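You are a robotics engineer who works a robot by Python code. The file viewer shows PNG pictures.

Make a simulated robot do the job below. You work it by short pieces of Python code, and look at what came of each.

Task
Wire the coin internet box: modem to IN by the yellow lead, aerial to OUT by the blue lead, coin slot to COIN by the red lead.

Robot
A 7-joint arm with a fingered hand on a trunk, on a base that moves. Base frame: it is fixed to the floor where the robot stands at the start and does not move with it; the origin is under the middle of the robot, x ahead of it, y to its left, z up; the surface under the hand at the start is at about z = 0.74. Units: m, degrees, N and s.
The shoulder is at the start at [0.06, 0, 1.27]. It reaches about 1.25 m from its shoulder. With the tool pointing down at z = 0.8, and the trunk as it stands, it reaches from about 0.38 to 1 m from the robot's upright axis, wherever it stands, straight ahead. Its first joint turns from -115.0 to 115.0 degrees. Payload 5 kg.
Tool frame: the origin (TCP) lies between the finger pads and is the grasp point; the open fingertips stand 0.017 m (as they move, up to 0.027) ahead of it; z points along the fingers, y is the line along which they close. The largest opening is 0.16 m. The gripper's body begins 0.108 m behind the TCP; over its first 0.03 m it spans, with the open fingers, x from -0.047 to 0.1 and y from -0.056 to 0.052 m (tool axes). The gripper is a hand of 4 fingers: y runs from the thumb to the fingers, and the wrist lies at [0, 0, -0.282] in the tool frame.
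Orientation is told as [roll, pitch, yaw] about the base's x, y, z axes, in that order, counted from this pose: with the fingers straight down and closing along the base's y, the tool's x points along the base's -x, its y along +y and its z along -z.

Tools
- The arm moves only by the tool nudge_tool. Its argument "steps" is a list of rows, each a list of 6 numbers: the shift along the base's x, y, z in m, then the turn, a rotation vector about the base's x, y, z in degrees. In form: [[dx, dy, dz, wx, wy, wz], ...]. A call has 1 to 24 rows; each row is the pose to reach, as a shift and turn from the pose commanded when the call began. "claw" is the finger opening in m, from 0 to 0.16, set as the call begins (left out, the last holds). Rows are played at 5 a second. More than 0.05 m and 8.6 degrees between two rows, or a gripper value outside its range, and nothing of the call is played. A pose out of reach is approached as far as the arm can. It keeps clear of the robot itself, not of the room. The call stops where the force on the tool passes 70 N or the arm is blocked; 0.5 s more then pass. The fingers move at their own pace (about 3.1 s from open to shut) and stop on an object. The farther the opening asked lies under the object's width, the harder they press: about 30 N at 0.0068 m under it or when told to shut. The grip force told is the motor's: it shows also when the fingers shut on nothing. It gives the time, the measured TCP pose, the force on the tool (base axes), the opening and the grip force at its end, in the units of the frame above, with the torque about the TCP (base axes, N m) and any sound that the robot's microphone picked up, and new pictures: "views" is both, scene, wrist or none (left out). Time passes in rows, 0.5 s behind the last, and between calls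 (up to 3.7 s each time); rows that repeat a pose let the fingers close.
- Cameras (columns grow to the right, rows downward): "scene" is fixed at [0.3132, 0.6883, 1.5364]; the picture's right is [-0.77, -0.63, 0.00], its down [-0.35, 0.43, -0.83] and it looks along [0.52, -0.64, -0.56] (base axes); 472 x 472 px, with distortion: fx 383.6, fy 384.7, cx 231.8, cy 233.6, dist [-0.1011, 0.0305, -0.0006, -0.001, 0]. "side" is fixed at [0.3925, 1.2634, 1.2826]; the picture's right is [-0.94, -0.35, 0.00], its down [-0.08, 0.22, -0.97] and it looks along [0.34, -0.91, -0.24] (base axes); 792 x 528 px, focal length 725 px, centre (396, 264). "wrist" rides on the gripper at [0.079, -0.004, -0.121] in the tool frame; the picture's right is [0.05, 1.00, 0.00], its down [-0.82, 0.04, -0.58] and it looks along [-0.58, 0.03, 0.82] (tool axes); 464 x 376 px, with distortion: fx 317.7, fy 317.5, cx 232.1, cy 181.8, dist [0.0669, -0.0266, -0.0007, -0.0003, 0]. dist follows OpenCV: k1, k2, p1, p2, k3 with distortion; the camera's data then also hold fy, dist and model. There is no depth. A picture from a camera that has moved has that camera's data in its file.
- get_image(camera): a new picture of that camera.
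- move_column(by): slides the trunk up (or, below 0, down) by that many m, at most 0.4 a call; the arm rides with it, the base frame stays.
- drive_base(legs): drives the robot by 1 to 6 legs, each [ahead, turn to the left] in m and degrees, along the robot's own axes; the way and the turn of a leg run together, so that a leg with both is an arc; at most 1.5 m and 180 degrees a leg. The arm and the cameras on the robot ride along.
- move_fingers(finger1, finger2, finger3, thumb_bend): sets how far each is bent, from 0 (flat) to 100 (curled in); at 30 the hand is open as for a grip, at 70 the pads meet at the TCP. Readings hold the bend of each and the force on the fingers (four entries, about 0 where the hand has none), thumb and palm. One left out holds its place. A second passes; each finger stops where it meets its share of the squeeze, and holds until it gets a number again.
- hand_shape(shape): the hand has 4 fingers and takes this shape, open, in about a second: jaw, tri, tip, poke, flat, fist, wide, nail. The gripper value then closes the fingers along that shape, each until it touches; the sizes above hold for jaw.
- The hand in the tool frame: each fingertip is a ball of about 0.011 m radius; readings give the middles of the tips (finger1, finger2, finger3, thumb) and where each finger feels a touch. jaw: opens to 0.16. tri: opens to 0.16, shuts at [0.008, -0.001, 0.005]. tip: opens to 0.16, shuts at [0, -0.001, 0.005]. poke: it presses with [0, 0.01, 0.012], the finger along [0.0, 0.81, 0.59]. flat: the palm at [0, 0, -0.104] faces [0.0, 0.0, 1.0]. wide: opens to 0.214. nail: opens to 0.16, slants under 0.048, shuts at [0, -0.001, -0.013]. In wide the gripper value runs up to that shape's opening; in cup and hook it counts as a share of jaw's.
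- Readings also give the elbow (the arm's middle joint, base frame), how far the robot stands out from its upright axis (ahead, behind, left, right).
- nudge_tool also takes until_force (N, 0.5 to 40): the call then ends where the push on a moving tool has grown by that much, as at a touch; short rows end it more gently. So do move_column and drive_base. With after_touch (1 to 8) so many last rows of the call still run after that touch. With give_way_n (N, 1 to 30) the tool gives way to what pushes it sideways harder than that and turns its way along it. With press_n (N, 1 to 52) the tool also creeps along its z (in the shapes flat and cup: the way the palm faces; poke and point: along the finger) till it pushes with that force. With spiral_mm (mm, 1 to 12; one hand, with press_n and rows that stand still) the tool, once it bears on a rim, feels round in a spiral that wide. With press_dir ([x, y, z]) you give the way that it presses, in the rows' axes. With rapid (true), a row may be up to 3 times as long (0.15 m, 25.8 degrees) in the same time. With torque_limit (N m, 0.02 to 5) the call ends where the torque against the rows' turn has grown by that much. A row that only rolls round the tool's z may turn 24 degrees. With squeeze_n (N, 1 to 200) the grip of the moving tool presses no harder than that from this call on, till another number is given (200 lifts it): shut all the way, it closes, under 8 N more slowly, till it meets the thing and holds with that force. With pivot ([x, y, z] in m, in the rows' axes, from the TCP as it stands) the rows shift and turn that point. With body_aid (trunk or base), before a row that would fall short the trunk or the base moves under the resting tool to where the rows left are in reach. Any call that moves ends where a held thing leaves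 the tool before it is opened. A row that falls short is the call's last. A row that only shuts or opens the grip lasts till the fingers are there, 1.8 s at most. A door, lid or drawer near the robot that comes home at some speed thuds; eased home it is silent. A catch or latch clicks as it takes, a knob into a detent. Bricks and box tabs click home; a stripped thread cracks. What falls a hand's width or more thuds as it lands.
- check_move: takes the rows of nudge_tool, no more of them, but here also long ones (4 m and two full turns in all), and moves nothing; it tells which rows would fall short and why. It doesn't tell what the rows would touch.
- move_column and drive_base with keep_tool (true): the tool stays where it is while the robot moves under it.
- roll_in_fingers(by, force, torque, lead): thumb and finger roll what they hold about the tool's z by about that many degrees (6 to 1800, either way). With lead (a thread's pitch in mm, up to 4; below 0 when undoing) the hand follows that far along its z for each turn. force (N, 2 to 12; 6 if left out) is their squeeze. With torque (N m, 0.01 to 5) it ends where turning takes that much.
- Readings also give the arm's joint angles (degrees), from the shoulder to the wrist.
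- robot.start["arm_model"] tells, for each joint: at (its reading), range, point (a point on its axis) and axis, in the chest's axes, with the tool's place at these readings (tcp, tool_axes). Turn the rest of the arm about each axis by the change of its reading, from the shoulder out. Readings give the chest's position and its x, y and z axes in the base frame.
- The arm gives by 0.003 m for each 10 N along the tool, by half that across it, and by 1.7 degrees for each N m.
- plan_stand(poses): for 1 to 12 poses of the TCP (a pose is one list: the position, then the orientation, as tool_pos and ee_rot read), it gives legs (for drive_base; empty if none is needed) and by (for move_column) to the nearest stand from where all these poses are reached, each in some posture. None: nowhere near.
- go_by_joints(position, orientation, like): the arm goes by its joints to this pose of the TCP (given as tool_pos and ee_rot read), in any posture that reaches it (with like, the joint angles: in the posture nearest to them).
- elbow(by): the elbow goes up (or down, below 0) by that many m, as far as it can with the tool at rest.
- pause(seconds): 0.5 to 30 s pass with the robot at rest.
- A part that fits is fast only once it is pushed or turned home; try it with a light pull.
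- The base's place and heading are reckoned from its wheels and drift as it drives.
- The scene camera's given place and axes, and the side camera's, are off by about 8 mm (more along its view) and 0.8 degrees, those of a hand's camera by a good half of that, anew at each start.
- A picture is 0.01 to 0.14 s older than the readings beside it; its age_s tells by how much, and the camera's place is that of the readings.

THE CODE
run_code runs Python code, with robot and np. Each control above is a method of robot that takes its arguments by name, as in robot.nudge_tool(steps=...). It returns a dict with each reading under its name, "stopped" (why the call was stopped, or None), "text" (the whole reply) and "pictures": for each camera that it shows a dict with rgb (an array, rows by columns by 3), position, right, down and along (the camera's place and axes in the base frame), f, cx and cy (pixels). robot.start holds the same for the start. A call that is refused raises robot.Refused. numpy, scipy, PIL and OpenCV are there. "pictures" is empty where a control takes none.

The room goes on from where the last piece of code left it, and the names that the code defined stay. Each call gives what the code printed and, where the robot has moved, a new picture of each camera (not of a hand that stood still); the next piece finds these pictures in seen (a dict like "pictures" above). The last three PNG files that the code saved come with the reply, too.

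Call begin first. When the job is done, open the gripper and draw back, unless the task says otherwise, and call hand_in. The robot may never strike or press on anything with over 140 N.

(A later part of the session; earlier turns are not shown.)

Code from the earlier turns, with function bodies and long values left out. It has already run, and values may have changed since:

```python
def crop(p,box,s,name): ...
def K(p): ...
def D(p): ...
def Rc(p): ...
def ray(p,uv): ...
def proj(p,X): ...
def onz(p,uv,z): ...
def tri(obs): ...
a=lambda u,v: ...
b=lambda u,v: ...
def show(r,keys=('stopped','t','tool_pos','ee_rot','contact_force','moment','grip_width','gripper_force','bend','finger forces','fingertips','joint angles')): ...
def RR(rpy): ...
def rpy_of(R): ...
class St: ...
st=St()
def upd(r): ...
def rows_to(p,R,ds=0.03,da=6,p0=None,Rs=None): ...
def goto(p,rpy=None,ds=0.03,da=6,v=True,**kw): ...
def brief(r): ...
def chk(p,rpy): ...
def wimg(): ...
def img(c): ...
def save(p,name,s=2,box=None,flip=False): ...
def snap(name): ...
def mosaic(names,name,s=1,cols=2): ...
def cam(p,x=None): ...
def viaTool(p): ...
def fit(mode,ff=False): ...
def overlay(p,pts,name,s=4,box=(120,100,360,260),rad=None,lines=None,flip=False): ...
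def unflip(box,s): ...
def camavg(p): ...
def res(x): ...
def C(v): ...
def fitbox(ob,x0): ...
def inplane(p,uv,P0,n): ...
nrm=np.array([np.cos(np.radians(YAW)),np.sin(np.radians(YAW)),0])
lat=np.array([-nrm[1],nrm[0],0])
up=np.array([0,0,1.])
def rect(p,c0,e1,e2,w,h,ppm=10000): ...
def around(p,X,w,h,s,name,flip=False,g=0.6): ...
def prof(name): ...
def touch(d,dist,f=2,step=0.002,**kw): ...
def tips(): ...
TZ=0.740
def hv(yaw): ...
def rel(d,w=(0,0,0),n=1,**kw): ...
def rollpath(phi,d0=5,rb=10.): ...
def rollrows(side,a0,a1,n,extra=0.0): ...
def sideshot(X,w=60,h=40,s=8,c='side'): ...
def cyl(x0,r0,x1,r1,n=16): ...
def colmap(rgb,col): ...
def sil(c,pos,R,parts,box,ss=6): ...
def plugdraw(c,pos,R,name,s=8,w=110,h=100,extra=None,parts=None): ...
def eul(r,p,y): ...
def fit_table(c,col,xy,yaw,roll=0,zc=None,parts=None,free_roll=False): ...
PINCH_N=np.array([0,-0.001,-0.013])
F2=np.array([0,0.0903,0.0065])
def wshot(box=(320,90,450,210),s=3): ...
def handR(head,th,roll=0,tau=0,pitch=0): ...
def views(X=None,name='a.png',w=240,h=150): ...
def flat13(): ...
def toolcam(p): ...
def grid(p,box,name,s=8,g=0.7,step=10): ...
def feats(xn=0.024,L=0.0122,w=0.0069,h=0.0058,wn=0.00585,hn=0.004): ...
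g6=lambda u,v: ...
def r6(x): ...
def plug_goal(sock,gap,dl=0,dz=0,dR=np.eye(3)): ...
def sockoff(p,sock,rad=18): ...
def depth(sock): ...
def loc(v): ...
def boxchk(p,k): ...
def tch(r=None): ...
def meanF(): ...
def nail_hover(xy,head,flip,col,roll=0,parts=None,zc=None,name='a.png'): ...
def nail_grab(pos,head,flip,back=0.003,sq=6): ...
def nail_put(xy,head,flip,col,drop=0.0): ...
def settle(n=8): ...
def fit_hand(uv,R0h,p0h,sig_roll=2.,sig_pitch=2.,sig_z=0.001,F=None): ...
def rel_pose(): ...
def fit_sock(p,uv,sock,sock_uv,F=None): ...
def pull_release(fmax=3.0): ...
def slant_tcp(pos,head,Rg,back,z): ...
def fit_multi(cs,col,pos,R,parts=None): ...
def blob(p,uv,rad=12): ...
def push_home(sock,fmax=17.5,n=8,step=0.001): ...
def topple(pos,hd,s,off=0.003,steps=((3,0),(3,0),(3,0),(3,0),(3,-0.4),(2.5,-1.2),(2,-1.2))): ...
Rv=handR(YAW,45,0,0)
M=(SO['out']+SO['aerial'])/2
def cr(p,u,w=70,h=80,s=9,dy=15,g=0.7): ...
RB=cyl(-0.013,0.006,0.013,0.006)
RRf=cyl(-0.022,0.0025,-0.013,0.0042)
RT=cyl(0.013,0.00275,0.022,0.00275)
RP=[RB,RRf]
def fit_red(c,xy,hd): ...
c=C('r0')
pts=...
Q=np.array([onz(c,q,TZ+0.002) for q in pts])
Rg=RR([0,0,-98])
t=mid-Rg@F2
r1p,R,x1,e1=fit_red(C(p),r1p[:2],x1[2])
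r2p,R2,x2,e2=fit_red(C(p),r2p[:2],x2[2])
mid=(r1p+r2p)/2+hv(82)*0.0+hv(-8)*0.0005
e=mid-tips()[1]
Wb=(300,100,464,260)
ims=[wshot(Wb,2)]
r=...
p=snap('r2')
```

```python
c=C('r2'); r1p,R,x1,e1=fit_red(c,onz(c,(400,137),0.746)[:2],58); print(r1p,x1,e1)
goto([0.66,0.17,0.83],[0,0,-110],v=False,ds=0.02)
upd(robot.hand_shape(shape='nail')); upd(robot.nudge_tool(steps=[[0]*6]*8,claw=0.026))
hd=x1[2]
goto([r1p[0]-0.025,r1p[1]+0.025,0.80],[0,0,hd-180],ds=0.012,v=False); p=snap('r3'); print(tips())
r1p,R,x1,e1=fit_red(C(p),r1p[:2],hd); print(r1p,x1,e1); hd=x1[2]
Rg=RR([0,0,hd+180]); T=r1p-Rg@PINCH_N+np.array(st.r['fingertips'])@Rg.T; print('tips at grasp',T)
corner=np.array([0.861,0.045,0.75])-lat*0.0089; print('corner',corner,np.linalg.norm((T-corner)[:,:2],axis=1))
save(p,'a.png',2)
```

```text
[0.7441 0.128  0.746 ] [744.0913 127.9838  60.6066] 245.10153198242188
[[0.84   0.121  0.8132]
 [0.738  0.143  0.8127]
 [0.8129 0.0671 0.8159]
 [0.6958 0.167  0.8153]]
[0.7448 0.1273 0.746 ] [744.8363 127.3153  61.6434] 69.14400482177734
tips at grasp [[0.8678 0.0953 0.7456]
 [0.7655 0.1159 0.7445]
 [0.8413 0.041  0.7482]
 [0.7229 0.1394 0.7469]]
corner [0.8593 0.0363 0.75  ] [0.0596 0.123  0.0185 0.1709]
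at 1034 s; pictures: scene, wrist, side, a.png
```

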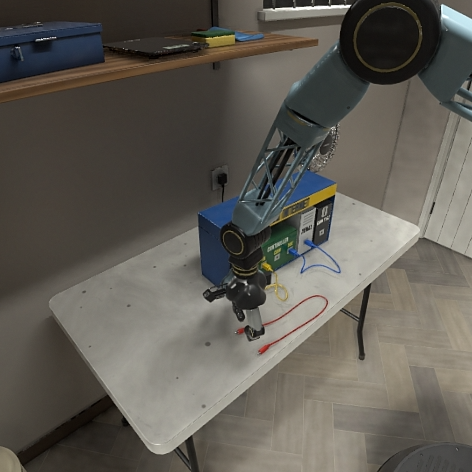

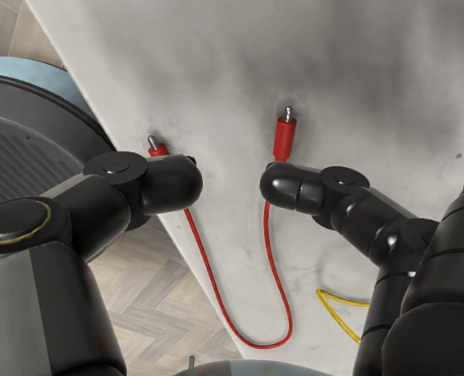

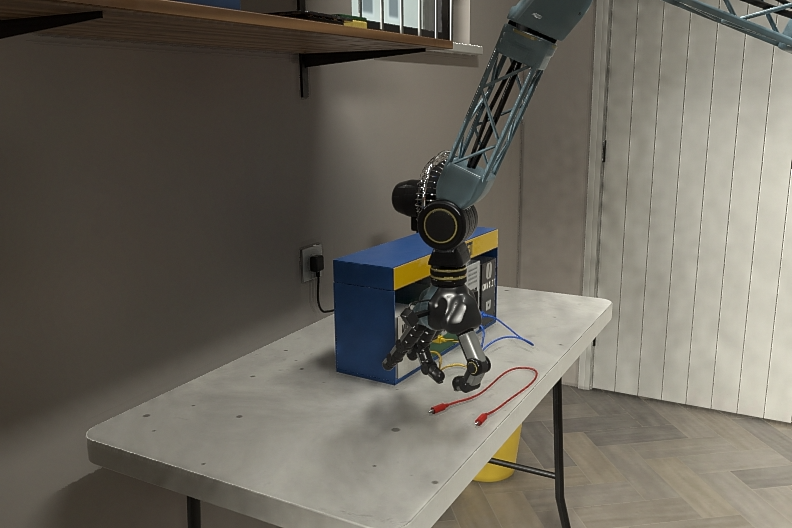

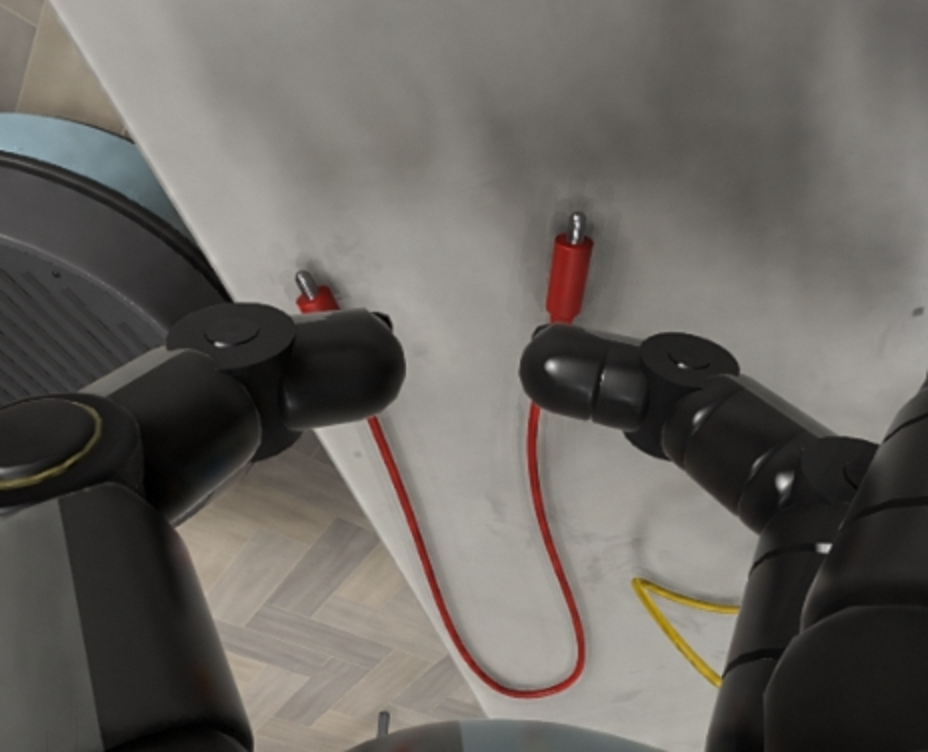

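```python
hg=74.0
goto([r1p[0]-0.02,r1p[1]+0.02,0.785],[0,0,hg-180],ds=0.012,v=False)
goto([r1p[0]-0.004,r1p[1]+0.004,0.765],[0,0,hg-180],ds=0.008,v=False); print(tips(),meanF())
nail_grab(r1p,hg,True,back=0.0,sq=5); show(st.r)
```

```text
[[0.8659 0.1264 0.776 ]
 [0.7616 0.1247 0.7749]
 [0.8517 0.0677 0.7786]
 [0.715  0.1385 0.7773]] [-0.08 -0.28  0.17]
[[0.8727 0.1218 0.7648]
 [0.7684 0.1201 0.7635]
 [0.8584 0.0631 0.7674]
 [0.7217 0.1339 0.7659]]
[0.748  0.1274 0.7386] [0.1, 0.4, 0.1, 0.0, 0.9, 0.0] ['touch: [-, [0.0028, 0.0164, -0.0007], -, [-0.0002, -0.0265, -0.001]]', 'stopped in row 16: the force on the tool changed by as much as was asked; the commanded po']
0.007 [2.2, 3.3, 3.0, 0.1, 3.4, 0.0] ['mean force: [1.18, -0.19, 3.24]', 'touch: [[0.0301, 0.1148, 0.0028], [0.0009, 0.0031, -0.0103], [-0.0299, 0.1148, 0.0016], [-']
None 0.0066 [0.0, 3.7, 0.1, 0.1, 3.8, 0.1] ['touch: [-, [0.0011, 0.0038, -0.0093], -, [-0.001, -0.0085, -0.0111]]']
stopped: None | t: 1044.6 | tool_pos: [0.7463, 0.1277, 0.7625] | ee_rot: [0.1, 0.0, -106.1] | contact_force: [1.2, 0.0, 0.1] | moment: [-0.01, 0.01, 0.0] | grip_width: 0.0066 | gripper_force: 5.0 | bend: [22.0, 74.0, 22.0, 58.0] | finger forces: [0.0, 3.7, 0.1, 0.1, 3.8, 0.1] | fingertips: [[0.0302, 0.1004, 0.0019], [0.0011, 0.0115, -0.0124], [-0.0304, 0.1006, 0.0004], [0.0003, -0.0176, -0.0146]] | joint angles: [-14.2, 66.6, -5.1, 90.1, 11.2, 23.7, 17.9]
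at 1045 s; pictures: scene, wrist, side, b.png
```

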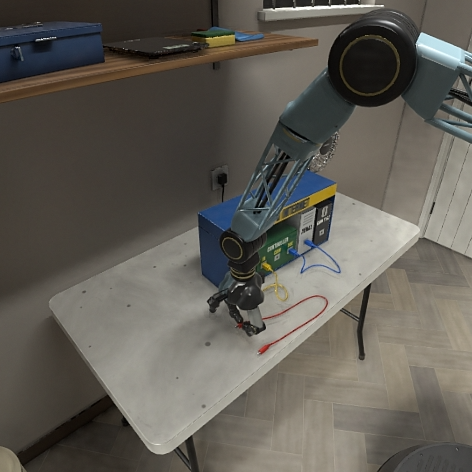

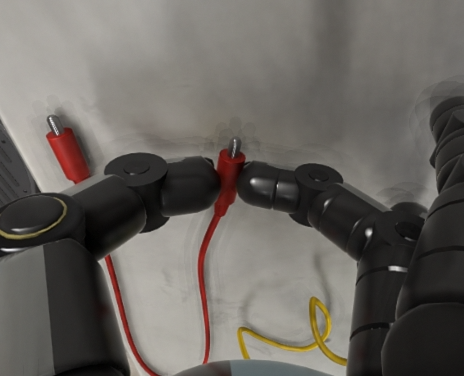

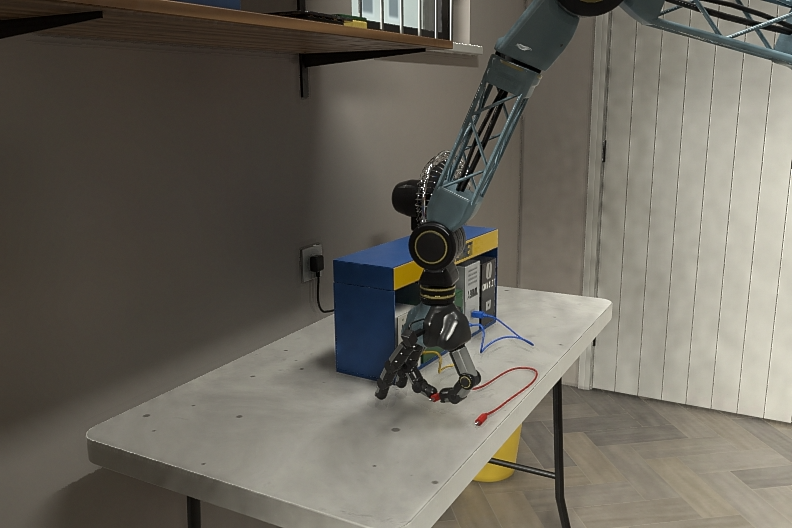

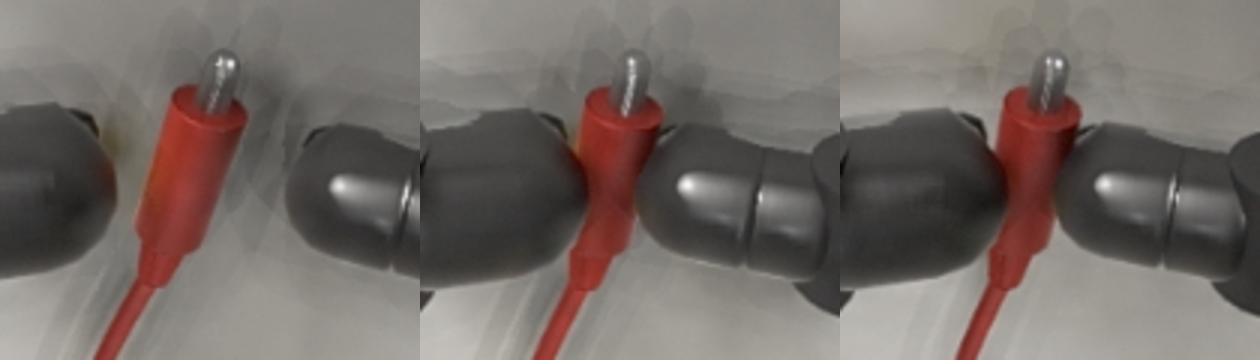

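```python
W_=(165,110,305,240); ims=[]
for P,yaw in [((0.715,0.14,0.83),-115),((0.68,0.10,0.87),-185),((0.655,-0.06,0.90),-235),((0.625,-0.24,0.87),-250),((0.603,-0.385,0.80),-250)]:
    r=goto(P,[0,0,yaw],ds=0.014,da=5,v=False); print(r['stopped'],r['grip_width'],r['finger forces'],r['joint angles']); ims.append(wshot(W_,2))
    if r['stopped'] or r['finger forces'][1]<1.5: break
mosaic(ims,'a.png',1,len(ims))
```

```text
None 0.0065 [0.0, 3.6, 0.1, 0.1, 3.7, 0.0] [-17.6, 58.4, -7.3, 98.3, 14.8, 24.5, 25.1]
None 0.0065 [0.0, 3.4, 0.0, 0.0, 3.5, 0.0] [-25.2, 54.0, -20.4, 106.8, 40.2, 26.3, 70.9]
None 0.0049 [0.1, 3.7, 0.1, 0.0, 4.0, 0.0] [-18.9, 52.4, -31.0, 112.2, 52.2, 31.0, 95.5]
None 0.0052 [0.0, 3.9, 0.0, 0.0, 3.9, 0.0] [-2.1, 56.8, -31.8, 109.0, 56.9, 31.5, 91.0]
None 0.0047 [0.1, 3.7, 0.1, 0.0, 3.5, 0.0] [12.8, 66.4, -30.4, 97.7, 58.6, 33.3, 80.5]
at 1059 s; pictures: scene, wrist, side, a.png
```

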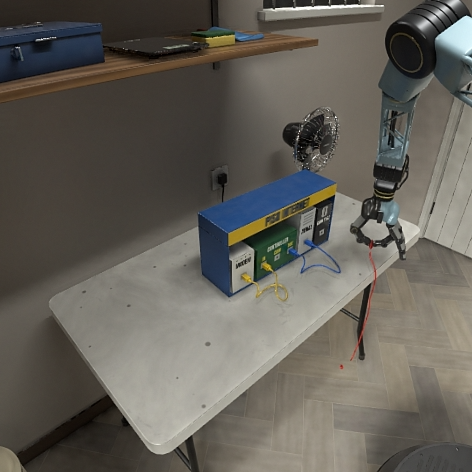

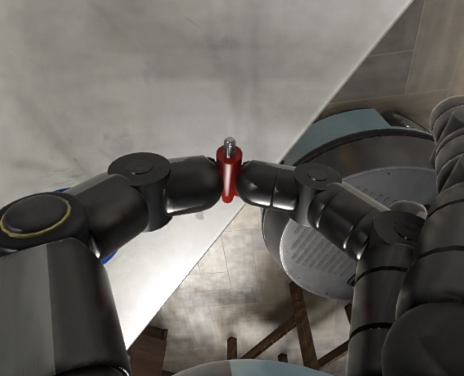

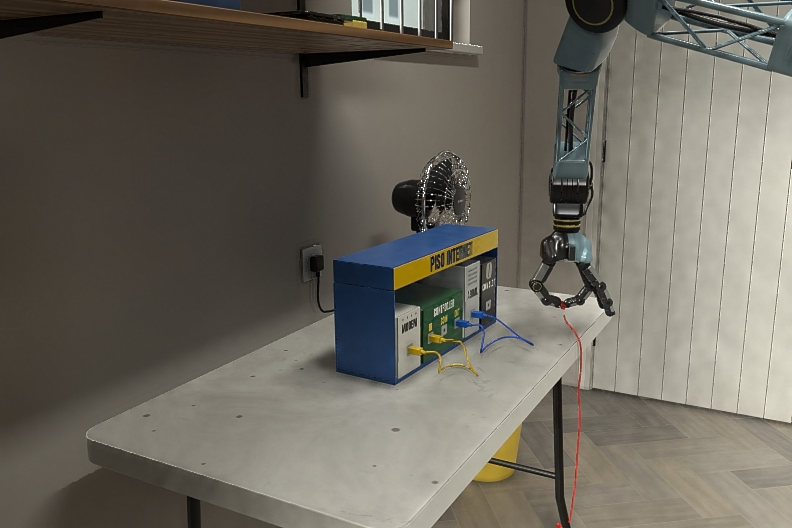

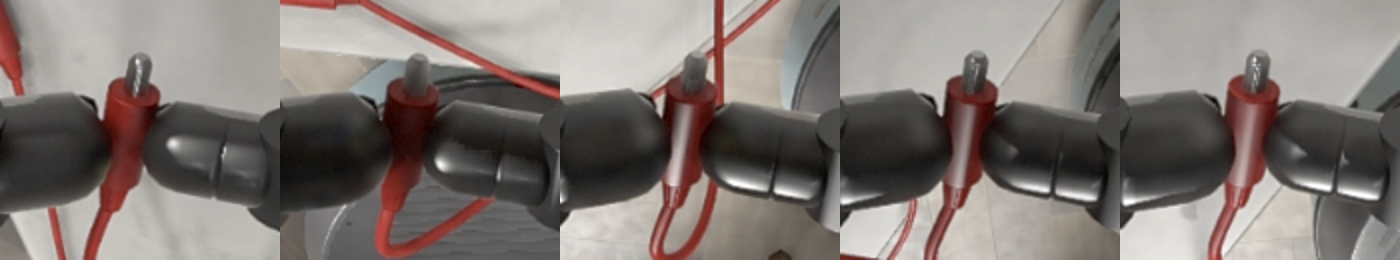

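```python
def stat(): 
    r=st.r; print(r['t'],r['stopped'],st.p.round(3),r['grip_width'],r['finger forces'],r['text'][r['text'].find('touch:'):].split('\n')[0][:110])
W_=(165,110,305,240); ims=[]; stat()
goto([0.50,-0.40,0.87],None,ds=0.014,v=False); stat(); ims.append(wshot(W_,2))
goto([0.49,-0.45,1.12],None,ds=0.02,v=False); stat(); ims.append(wshot(W_,2))
goto([0.50,-0.50,1.385],None,ds=0.02,v=False); stat(); ims.append(wshot(W_,2))
goto([0.635,-0.54,1.385],None,ds=0.012,v=False); stat(); ims.append(wshot(W_,2))
mosaic(ims,'a.png',1,len(ims))
```

```text
1059.0 None [ 0.604 -0.384  0.799] 0.0047 [0.1, 3.7, 0.1, 0.0, 3.5, 0.0] touch: [-, [0.0011, 0.0036, -0.0094], -, [-0.0012, -0.0071, -0.0096]]
1065.5 None [ 0.497 -0.4    0.87 ] 0.0026 [0.0, 4.2, 0.1, 0.1, 4.3, 0.0] touch: [-, [0.0059, 0.0054, -0.0017], -, [0.005, -0.0071, -0.0024]]
1068.9 None [ 0.492 -0.448  1.12 ] 0.0026 [0.0, 4.3, 0.0, 0.0, 4.2, 0.0] touch: [-, [0.0058, 0.0056, -0.0015], -, [0.0056, -0.0071, -0.0032]]
1072.3 None [ 0.5   -0.503  1.386] 0.0032 [0.0, 5.0, 0.1, 0.0, 5.1, 0.0] touch: [-, [0.0066, 0.0039, -0.0024], -, [0.0058, -0.0081, -0.0027]]
1075.4 None [ 0.636 -0.54   1.384] 0.0032 [0.0, 4.9, 0.0, 0.0, 5.1, 0.1] touch: [-, [0.0057, 0.0037, -0.0018], -, [0.0051, -0.0078, -0.0029]]
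at 1076 s; pictures: scene, wrist, side, a.png
```

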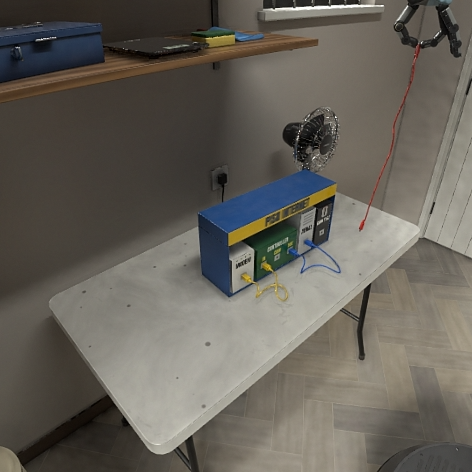

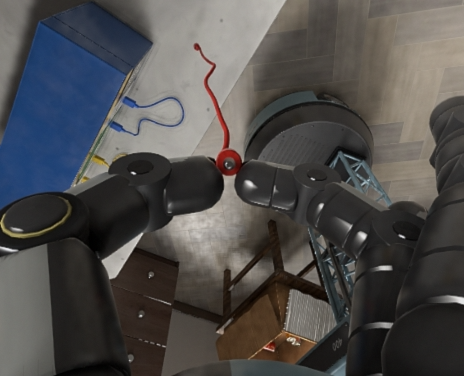

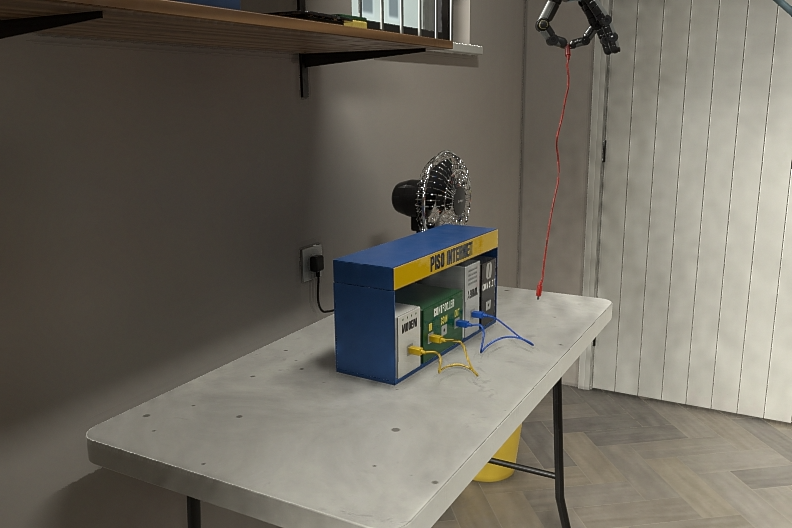

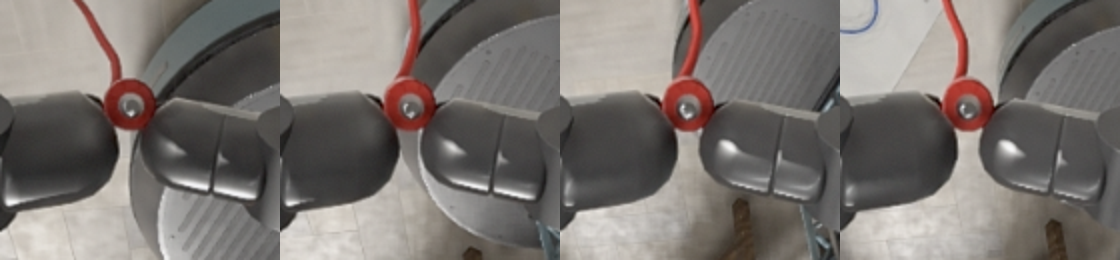

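```python
ims=[]; XB=[0.65,-0.40,0.80]
goto([0.625,-0.55,1.325],None,ds=0.012,v=False); stat(); ims.append(sideshot(XB,130,130,4,'scene'))
B=np.array([0.622,-0.555,TZ]); L=hv(82)
for k,phi in enumerate([6,16,30]):
    f=np.radians(phi); P=B+L*(0.56*np.sin(f))+up*0.56*np.cos(f)
    r=goto(P,None,ds=0.014,v=False); stat()
    if k!=1: ims.append(sideshot(XB,130,130,4,'scene'))
    if r['stopped']: break
mosaic(ims,'a.png',1,3)
```

```text
1081.0 None [ 0.624 -0.551  1.324] 0.0032 [0.0, 4.9, 0.1, 0.0, 5.0, 0.1] touch: [-, [0.0054, 0.0036, -0.0017], -, [0.005, -0.008, -0.003]]
1082.7 None [ 0.63  -0.496  1.296] 0.0032 [0.0, 5.0, 0.0, 0.0, 5.0, 0.1] touch: [-, [0.0056, 0.0038, -0.0023], -, [0.0052, -0.0072, -0.0028]]
1084.8 None [ 0.644 -0.402  1.278] 0.0032 [0.1, 4.9, 0.1, 0.0, 5.0, 0.0] touch: [-, [0.0064, 0.0042, -0.0022], -, [0.0052, -0.0085, -0.0034]]
1087.3 None [ 0.663 -0.278  1.224] 0.0032 [0.0, 4.9, 0.0, 0.0, 5.0, 0.1] touch: [-, [0.0066, 0.0038, -0.002], -, [0.0052, -0.0079, -0.0028]]
at 1087 s; pictures: scene, wrist, side, a.png
```

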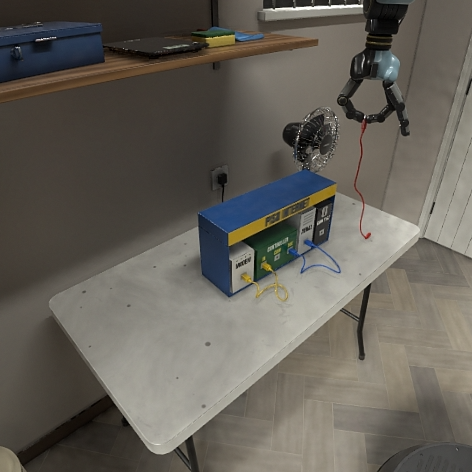

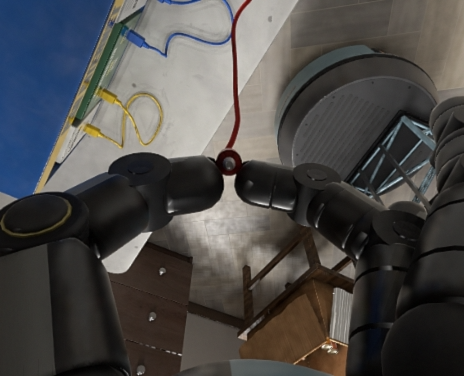

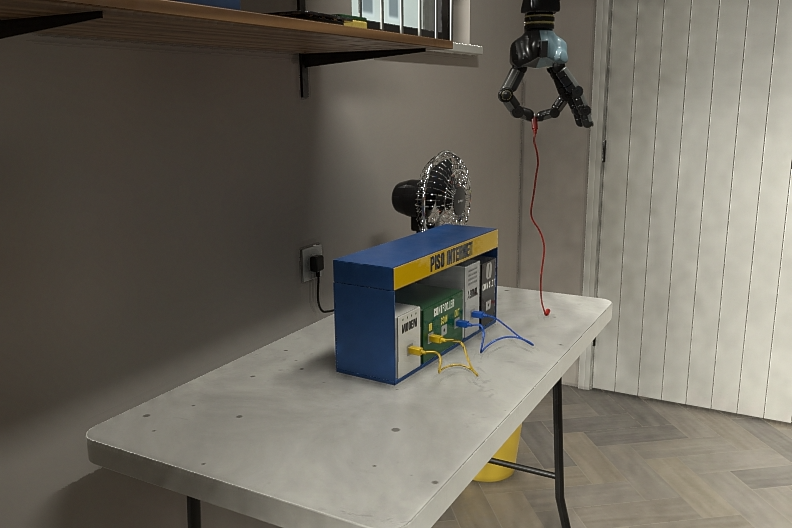

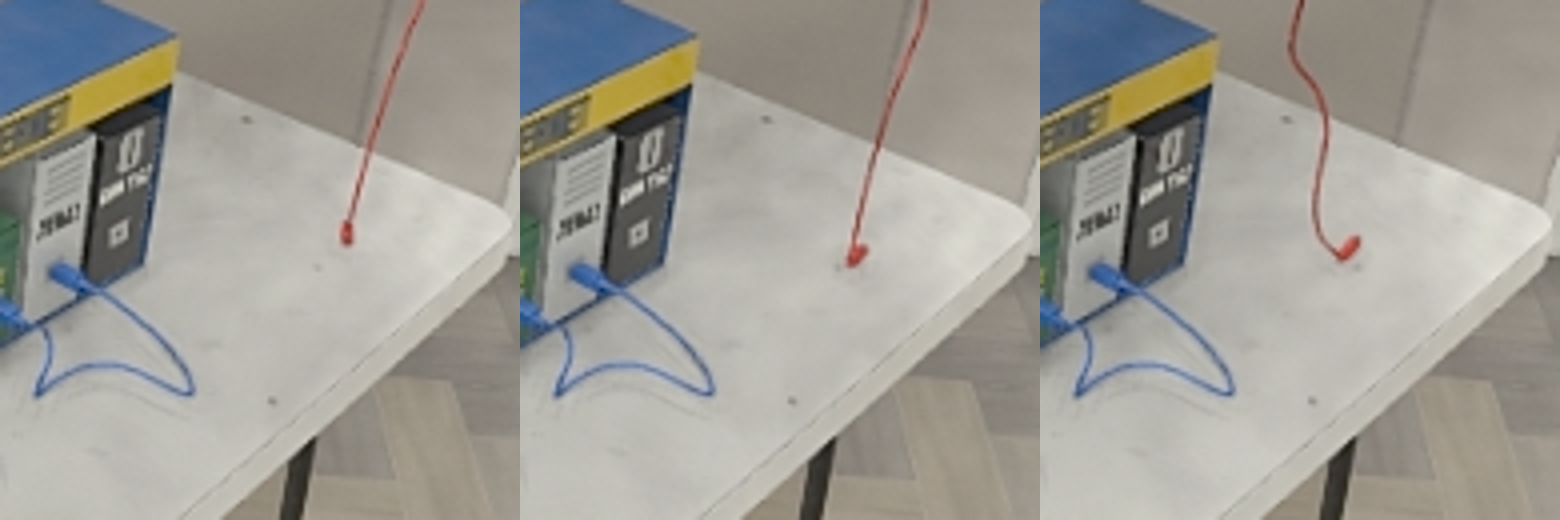

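```python
ims=[]; XB=[0.67,-0.2,0.78]
B=np.array([0.65,-0.505,TZ]); L=hv(86)
for k,phi in enumerate([35,47,59,70,80]):
    f=np.radians(phi); P=B+L*(0.555*np.sin(f))+up*0.55*np.cos(f)
    r=goto(P,None,ds=0.014,v=False); stat()
    if r['stopped']: break
ims.append(sideshot(XB,220,170,4,'scene'))
if not r['stopped']:
    r=goto([0.70,0.085,0.81],None,ds=0.008,v=False); stat()
    r=goto([0.70,0.09,0.81],[0,0,-175],da=5,v=False); stat()
    r=goto([0.70,0.10,0.805],[0,0,-97],da=5,v=False); stat()
ims.append(sideshot(XB,220,170,4,'scene')); mosaic(ims,'a.png',1,2)
```

```text
1089.8 None [ 0.669 -0.188  1.191] 0.0032 [0.0, 4.9, 0.1, 0.1, 5.0, 0.0] touch: [-, [0.0062, 0.0045, -0.0018], -, [0.0051, -0.0084, -0.0026]]
1092.2 None [ 0.68  -0.101  1.117] 0.0032 [0.0, 5.0, 0.0, 0.1, 5.0, 0.2] touch: [-, [0.0067, 0.0039, -0.0022], -, [0.0043, -0.0076, -0.0038]]
1094.5 None [ 0.683 -0.03   1.022] 0.0032 [0.1, 4.8, 0.1, 0.0, 4.9, 0.1] touch: [-, [0.0064, 0.0038, -0.0021], -, [0.0054, -0.0082, -0.0034]]
1096.4 None [0.688 0.017 0.928] 0.0032 [0.0, 4.8, 0.0, 0.0, 4.9, 0.0] touch: [-, [0.0063, 0.0033, -0.0018], -, [0.006, -0.0078, -0.0028]]
1098.4 None [0.686 0.039 0.837] 0.0032 [0.0, 4.7, 0.0, 0.1, 4.8, 0.0] touch: [-, [0.0052, 0.0033, -0.0023], -, [0.0059, -0.0075, -0.003]]
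1100.5 None [0.701 0.086 0.809] 0.0032 [0.0, 5.0, 0.0, 0.0, 5.0, 0.0] touch: [-, [0.0065, 0.0039, -0.002], -, [0.0064, -0.0078, -0.003]]
1104.1 None [0.7  0.09 0.81] 0.0032 [0.0, 5.0, 0.0, 0.1, 5.0, 0.1] touch: [-, [0.0065, 0.0036, -0.0015], -, [0.0062, -0.0082, -0.0029]]
1107.8 None [0.699 0.101 0.805] 0.0032 [0.0, 5.0, 0.1, 0.0, 4.9, 0.1] touch: [-, [0.0062, 0.0034, -0.0025], -, [0.0052, -0.0087, -0.003]]
at 1108 s; pictures: scene, wrist, side, a.png
```

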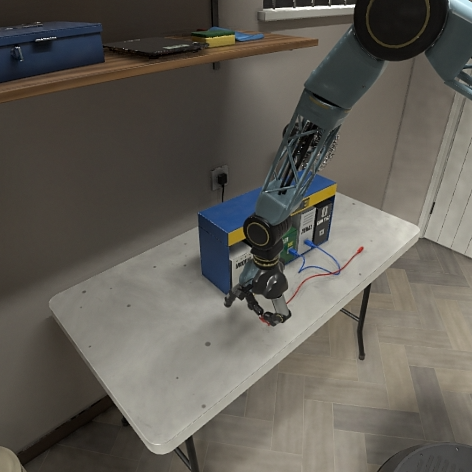

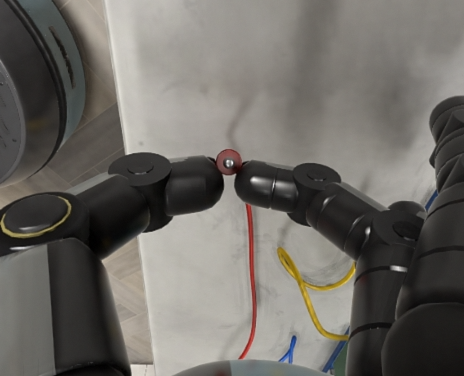

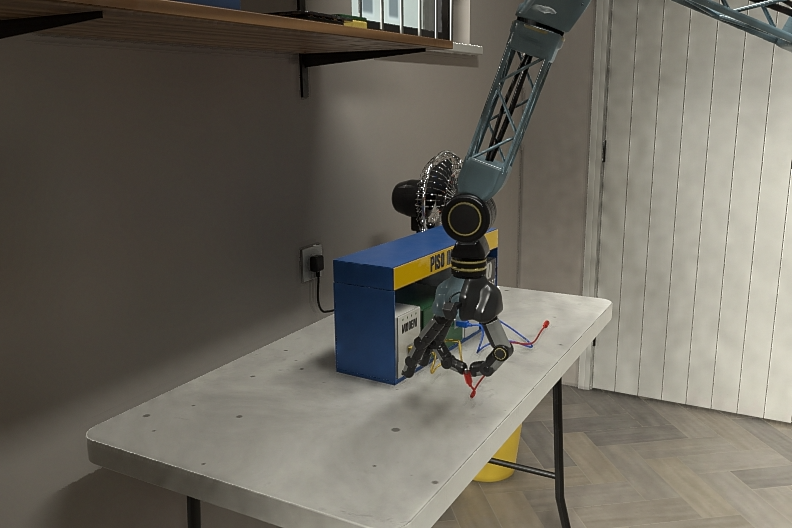

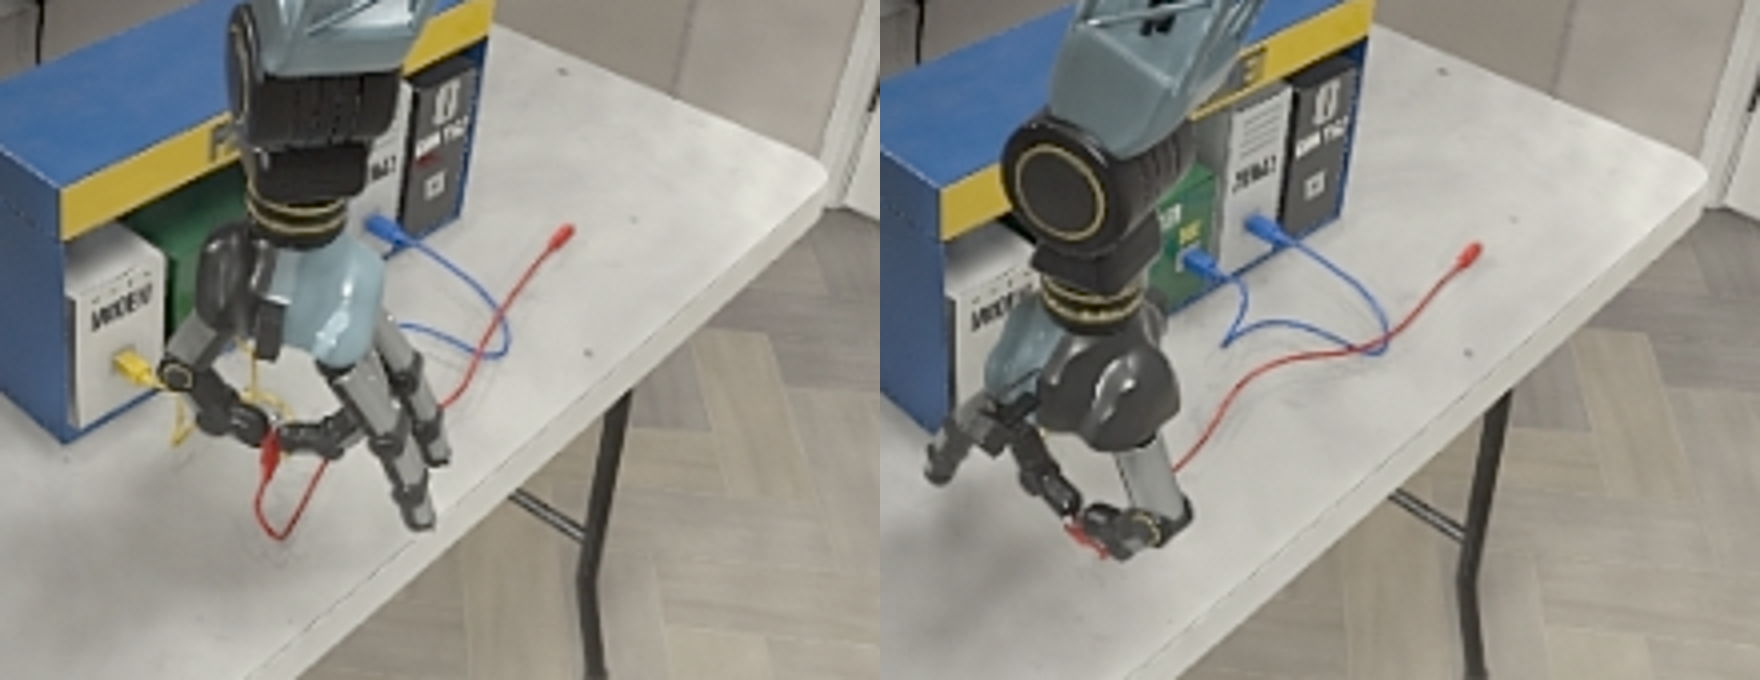

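```python
ims=[]; XB=[0.70,0.11,0.76]
goto([0.703,0.11,0.778],None,ds=0.005,v=False); stat(); ims.append(wshot(W_,3))
goto([0.706,0.125,0.764],None,ds=0.004,v=False); stat(); ims.append(wshot(W_,3))
r=touch([0.05,0.5,-0.86],0.016,2,0.001); stat(); ims.append(wshot(W_,3))
upd(robot.nudge_tool(steps=[[0,0,0.0005,0,0,0]]*5,claw=0.026)); stat(); ims.append(wshot(W_,3))
rel([0,0,0.05],n=5); mosaic(ims,'a.png',1,4); p=snap('r4')
```

```text
1109.5 None [0.704 0.11  0.779] 0.0036 [0.0, 4.6, 0.1, 0.0, 4.6, 0.1] touch: [-, [0.0059, 0.0041, -0.0018], -, [0.0064, -0.008, -0.0024]]
1111.2 None [0.705 0.125 0.762] 0.004 [0.0, 4.7, 0.0, 0.0, 4.5, 0.0] touch: [-, [0.0062, 0.0043, -0.0014], -, [0.0055, -0.008, -0.0021]]
1115.0 stopped in row 16: the force on the tool changed by as much as was asked; the commanded pose now lies on the row's line, as far along as the tool got [0.706 0.132 0.752] 0.003 [0.9, 4.0, 0.4, 0.0, 3.9, 0.0] touch: [[0.0303, 0.101, 0.0119], [0.0052, 0.0041, -0.001], [-0.03, 0.1, 0.0123], [0.0054, -0.008, -0.0019]]
1117.6 None [0.706 0.131 0.752] 0.0261 [0.0, 0.0, 0.0, 0.1, 0.1, 0.0] ]
at 1120 s; pictures: scene, wrist, side, a.png
```

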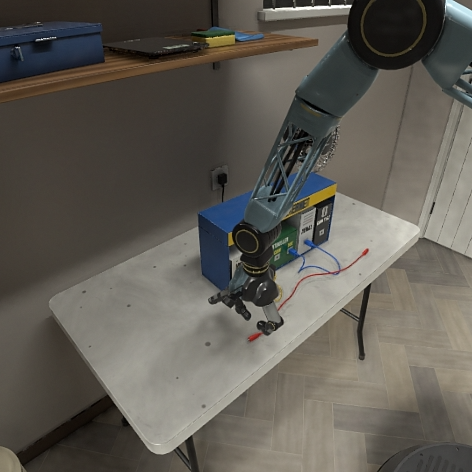

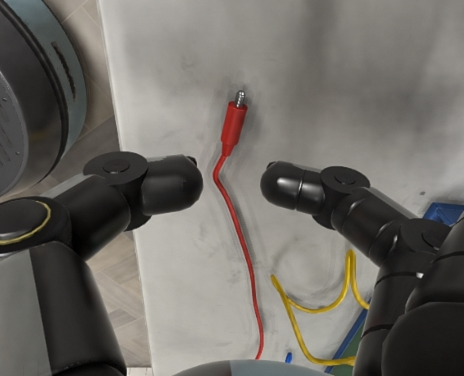

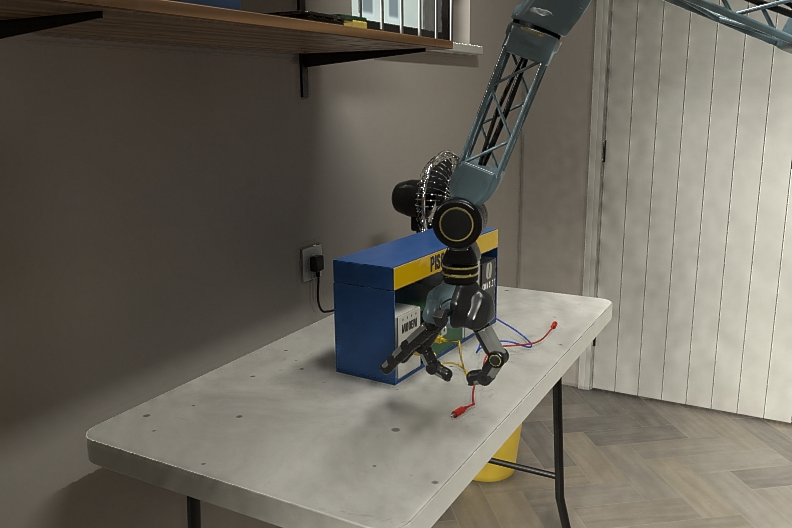

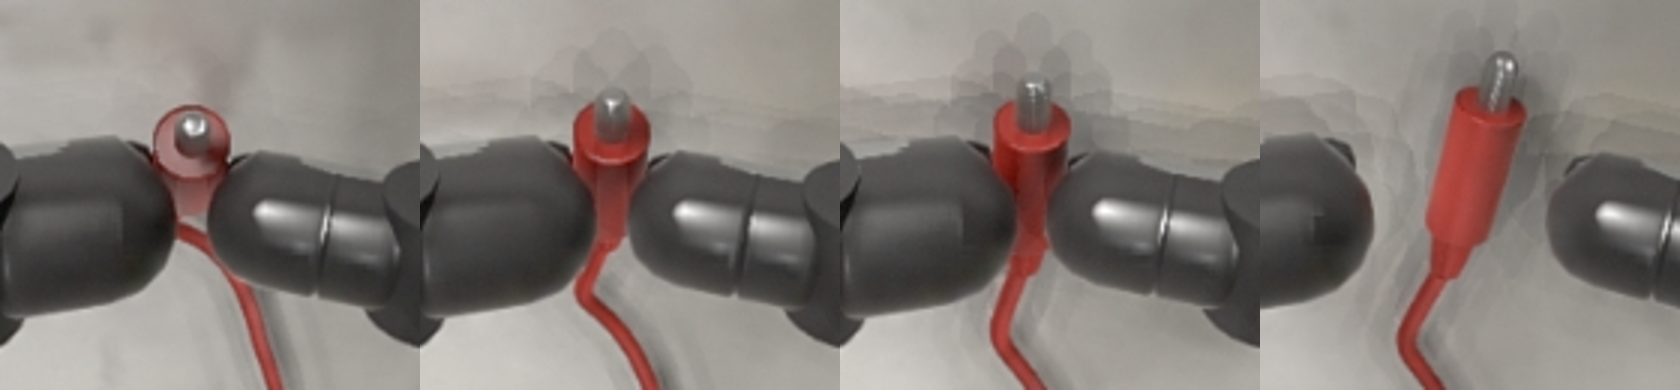

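```python
r1p,R,x1,e1=fit_red(C('r4'),(0.705,0.13),72); print(r1p,x1,e1); r1h=x1[2]
goto([0.66,0.05,0.93],[0,0,-100],ds=0.02,v=False)
goto([0.60,-0.25,0.93],[0,0,-100],ds=0.025,v=False); pa=snap('r5')
goto([0.61,-0.40,0.84],[0,0,-100],ds=0.02,v=False); p=snap('r6')
mosaic(['r5','r6'],'a.png',2,2)
```

```text
[0.7077 0.1292 0.746 ] [707.7186 129.1541  73.0657] 156.87391662597656
at 1128 s; pictures: scene, wrist, side, a.png
```

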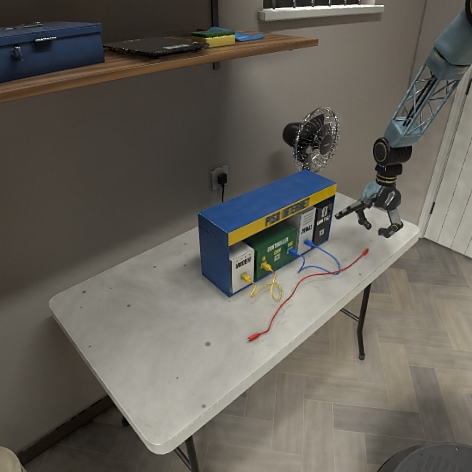

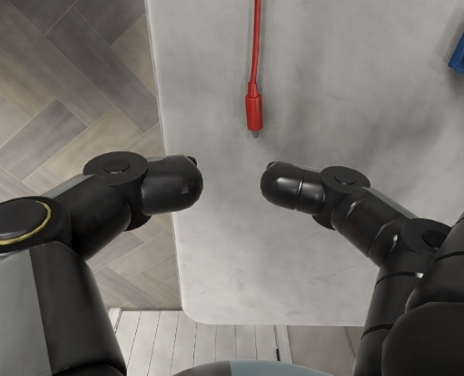

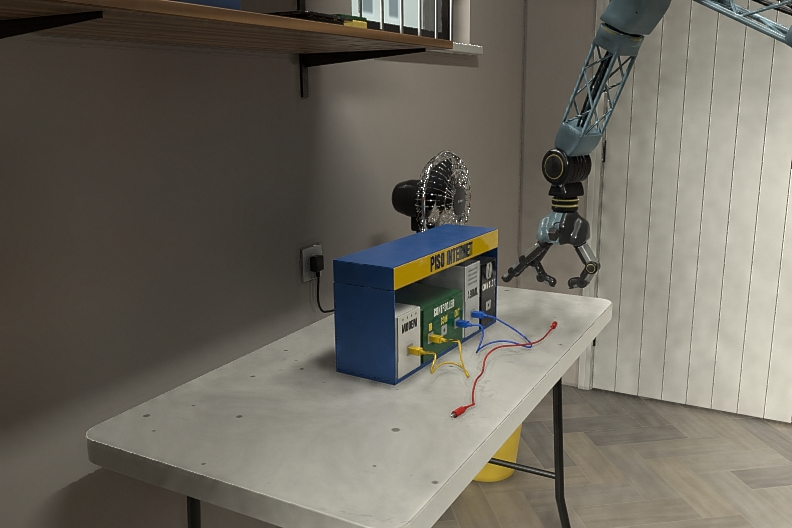

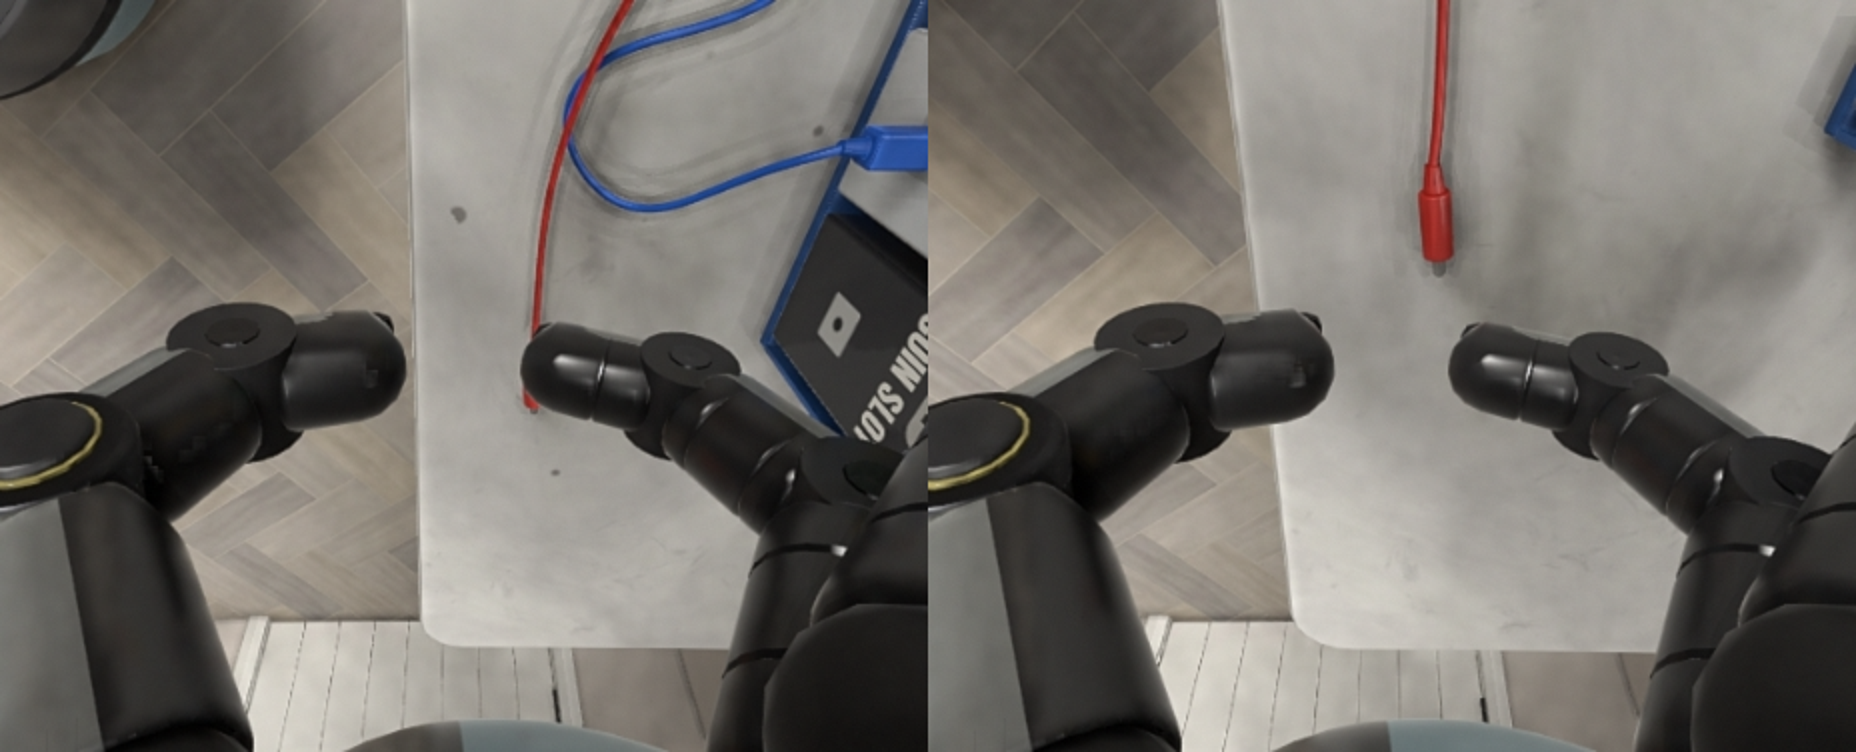

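```python
c=C('r6'); r2p,R,x2,e2=fit_red(c,onz(c,(254,112),0.746)[:2],-96); print(r2p,x2,e2); hd=x2[2]
goto([0.585,-0.42,0.86],[0,0,-185],da=7,v=False)
goto([0.60,-0.42,0.85],[0,0,hd-180],da=7)
pos,hd=nail_hover(r2p[:2],hd,True,'r',parts=RP,zc=TZ+0.006); show(st.r)
```

```text
[ 0.6272 -0.4135  0.746 ] [ 627.1954 -413.4504  -90.609 ] 122.6348648071289
stopped: None | t: 1134.4 | tool_pos: [0.5997, -0.4204, 0.8513] | ee_rot: [0.1, -0.2, 89.4] | contact_force: [-1.1, 0.3, -0.4] | grip_width: 0.0261 | gripper_force: 0.0 | joint angles: [13.9, 63.1, -33.4, 96.9, 53.6, 37.7, 103.0] | elbow: [0.5027, -0.1362, 1.4833]
fit [ 0.6265 -0.4122  0.746 ] [ 626.5341 -412.188   -91.2693] 190.0926513671875
stopped: None | t: 1136.1 | tool_pos: [0.627, -0.4116, 0.7835] | ee_rot: [0.0, 0.0, 89.5] | contact_force: [-0.4, -0.3, -0.4] | moment: [0.05, 0.0, 0.04] | grip_width: 0.0261 | gripper_force: 0.2 | bend: [1.0, 69.0, 2.0, 54.0] | finger forces: [0.0, 0.0, 0.1, 0.1, 0.1, 0.0] | fingertips: [[0.0295, 0.1244, -0.0154], [0.0001, 0.0243, -0.0116], [-0.0299, 0.1249, -0.0151], [0.0001, -0.0261, -0.0143]] | joint angles: [14.4, 69.8, -30.7, 91.0, 55.5, 35.5, 104.7]
at 1136 s; pictures: scene, wrist, side, a.png
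```

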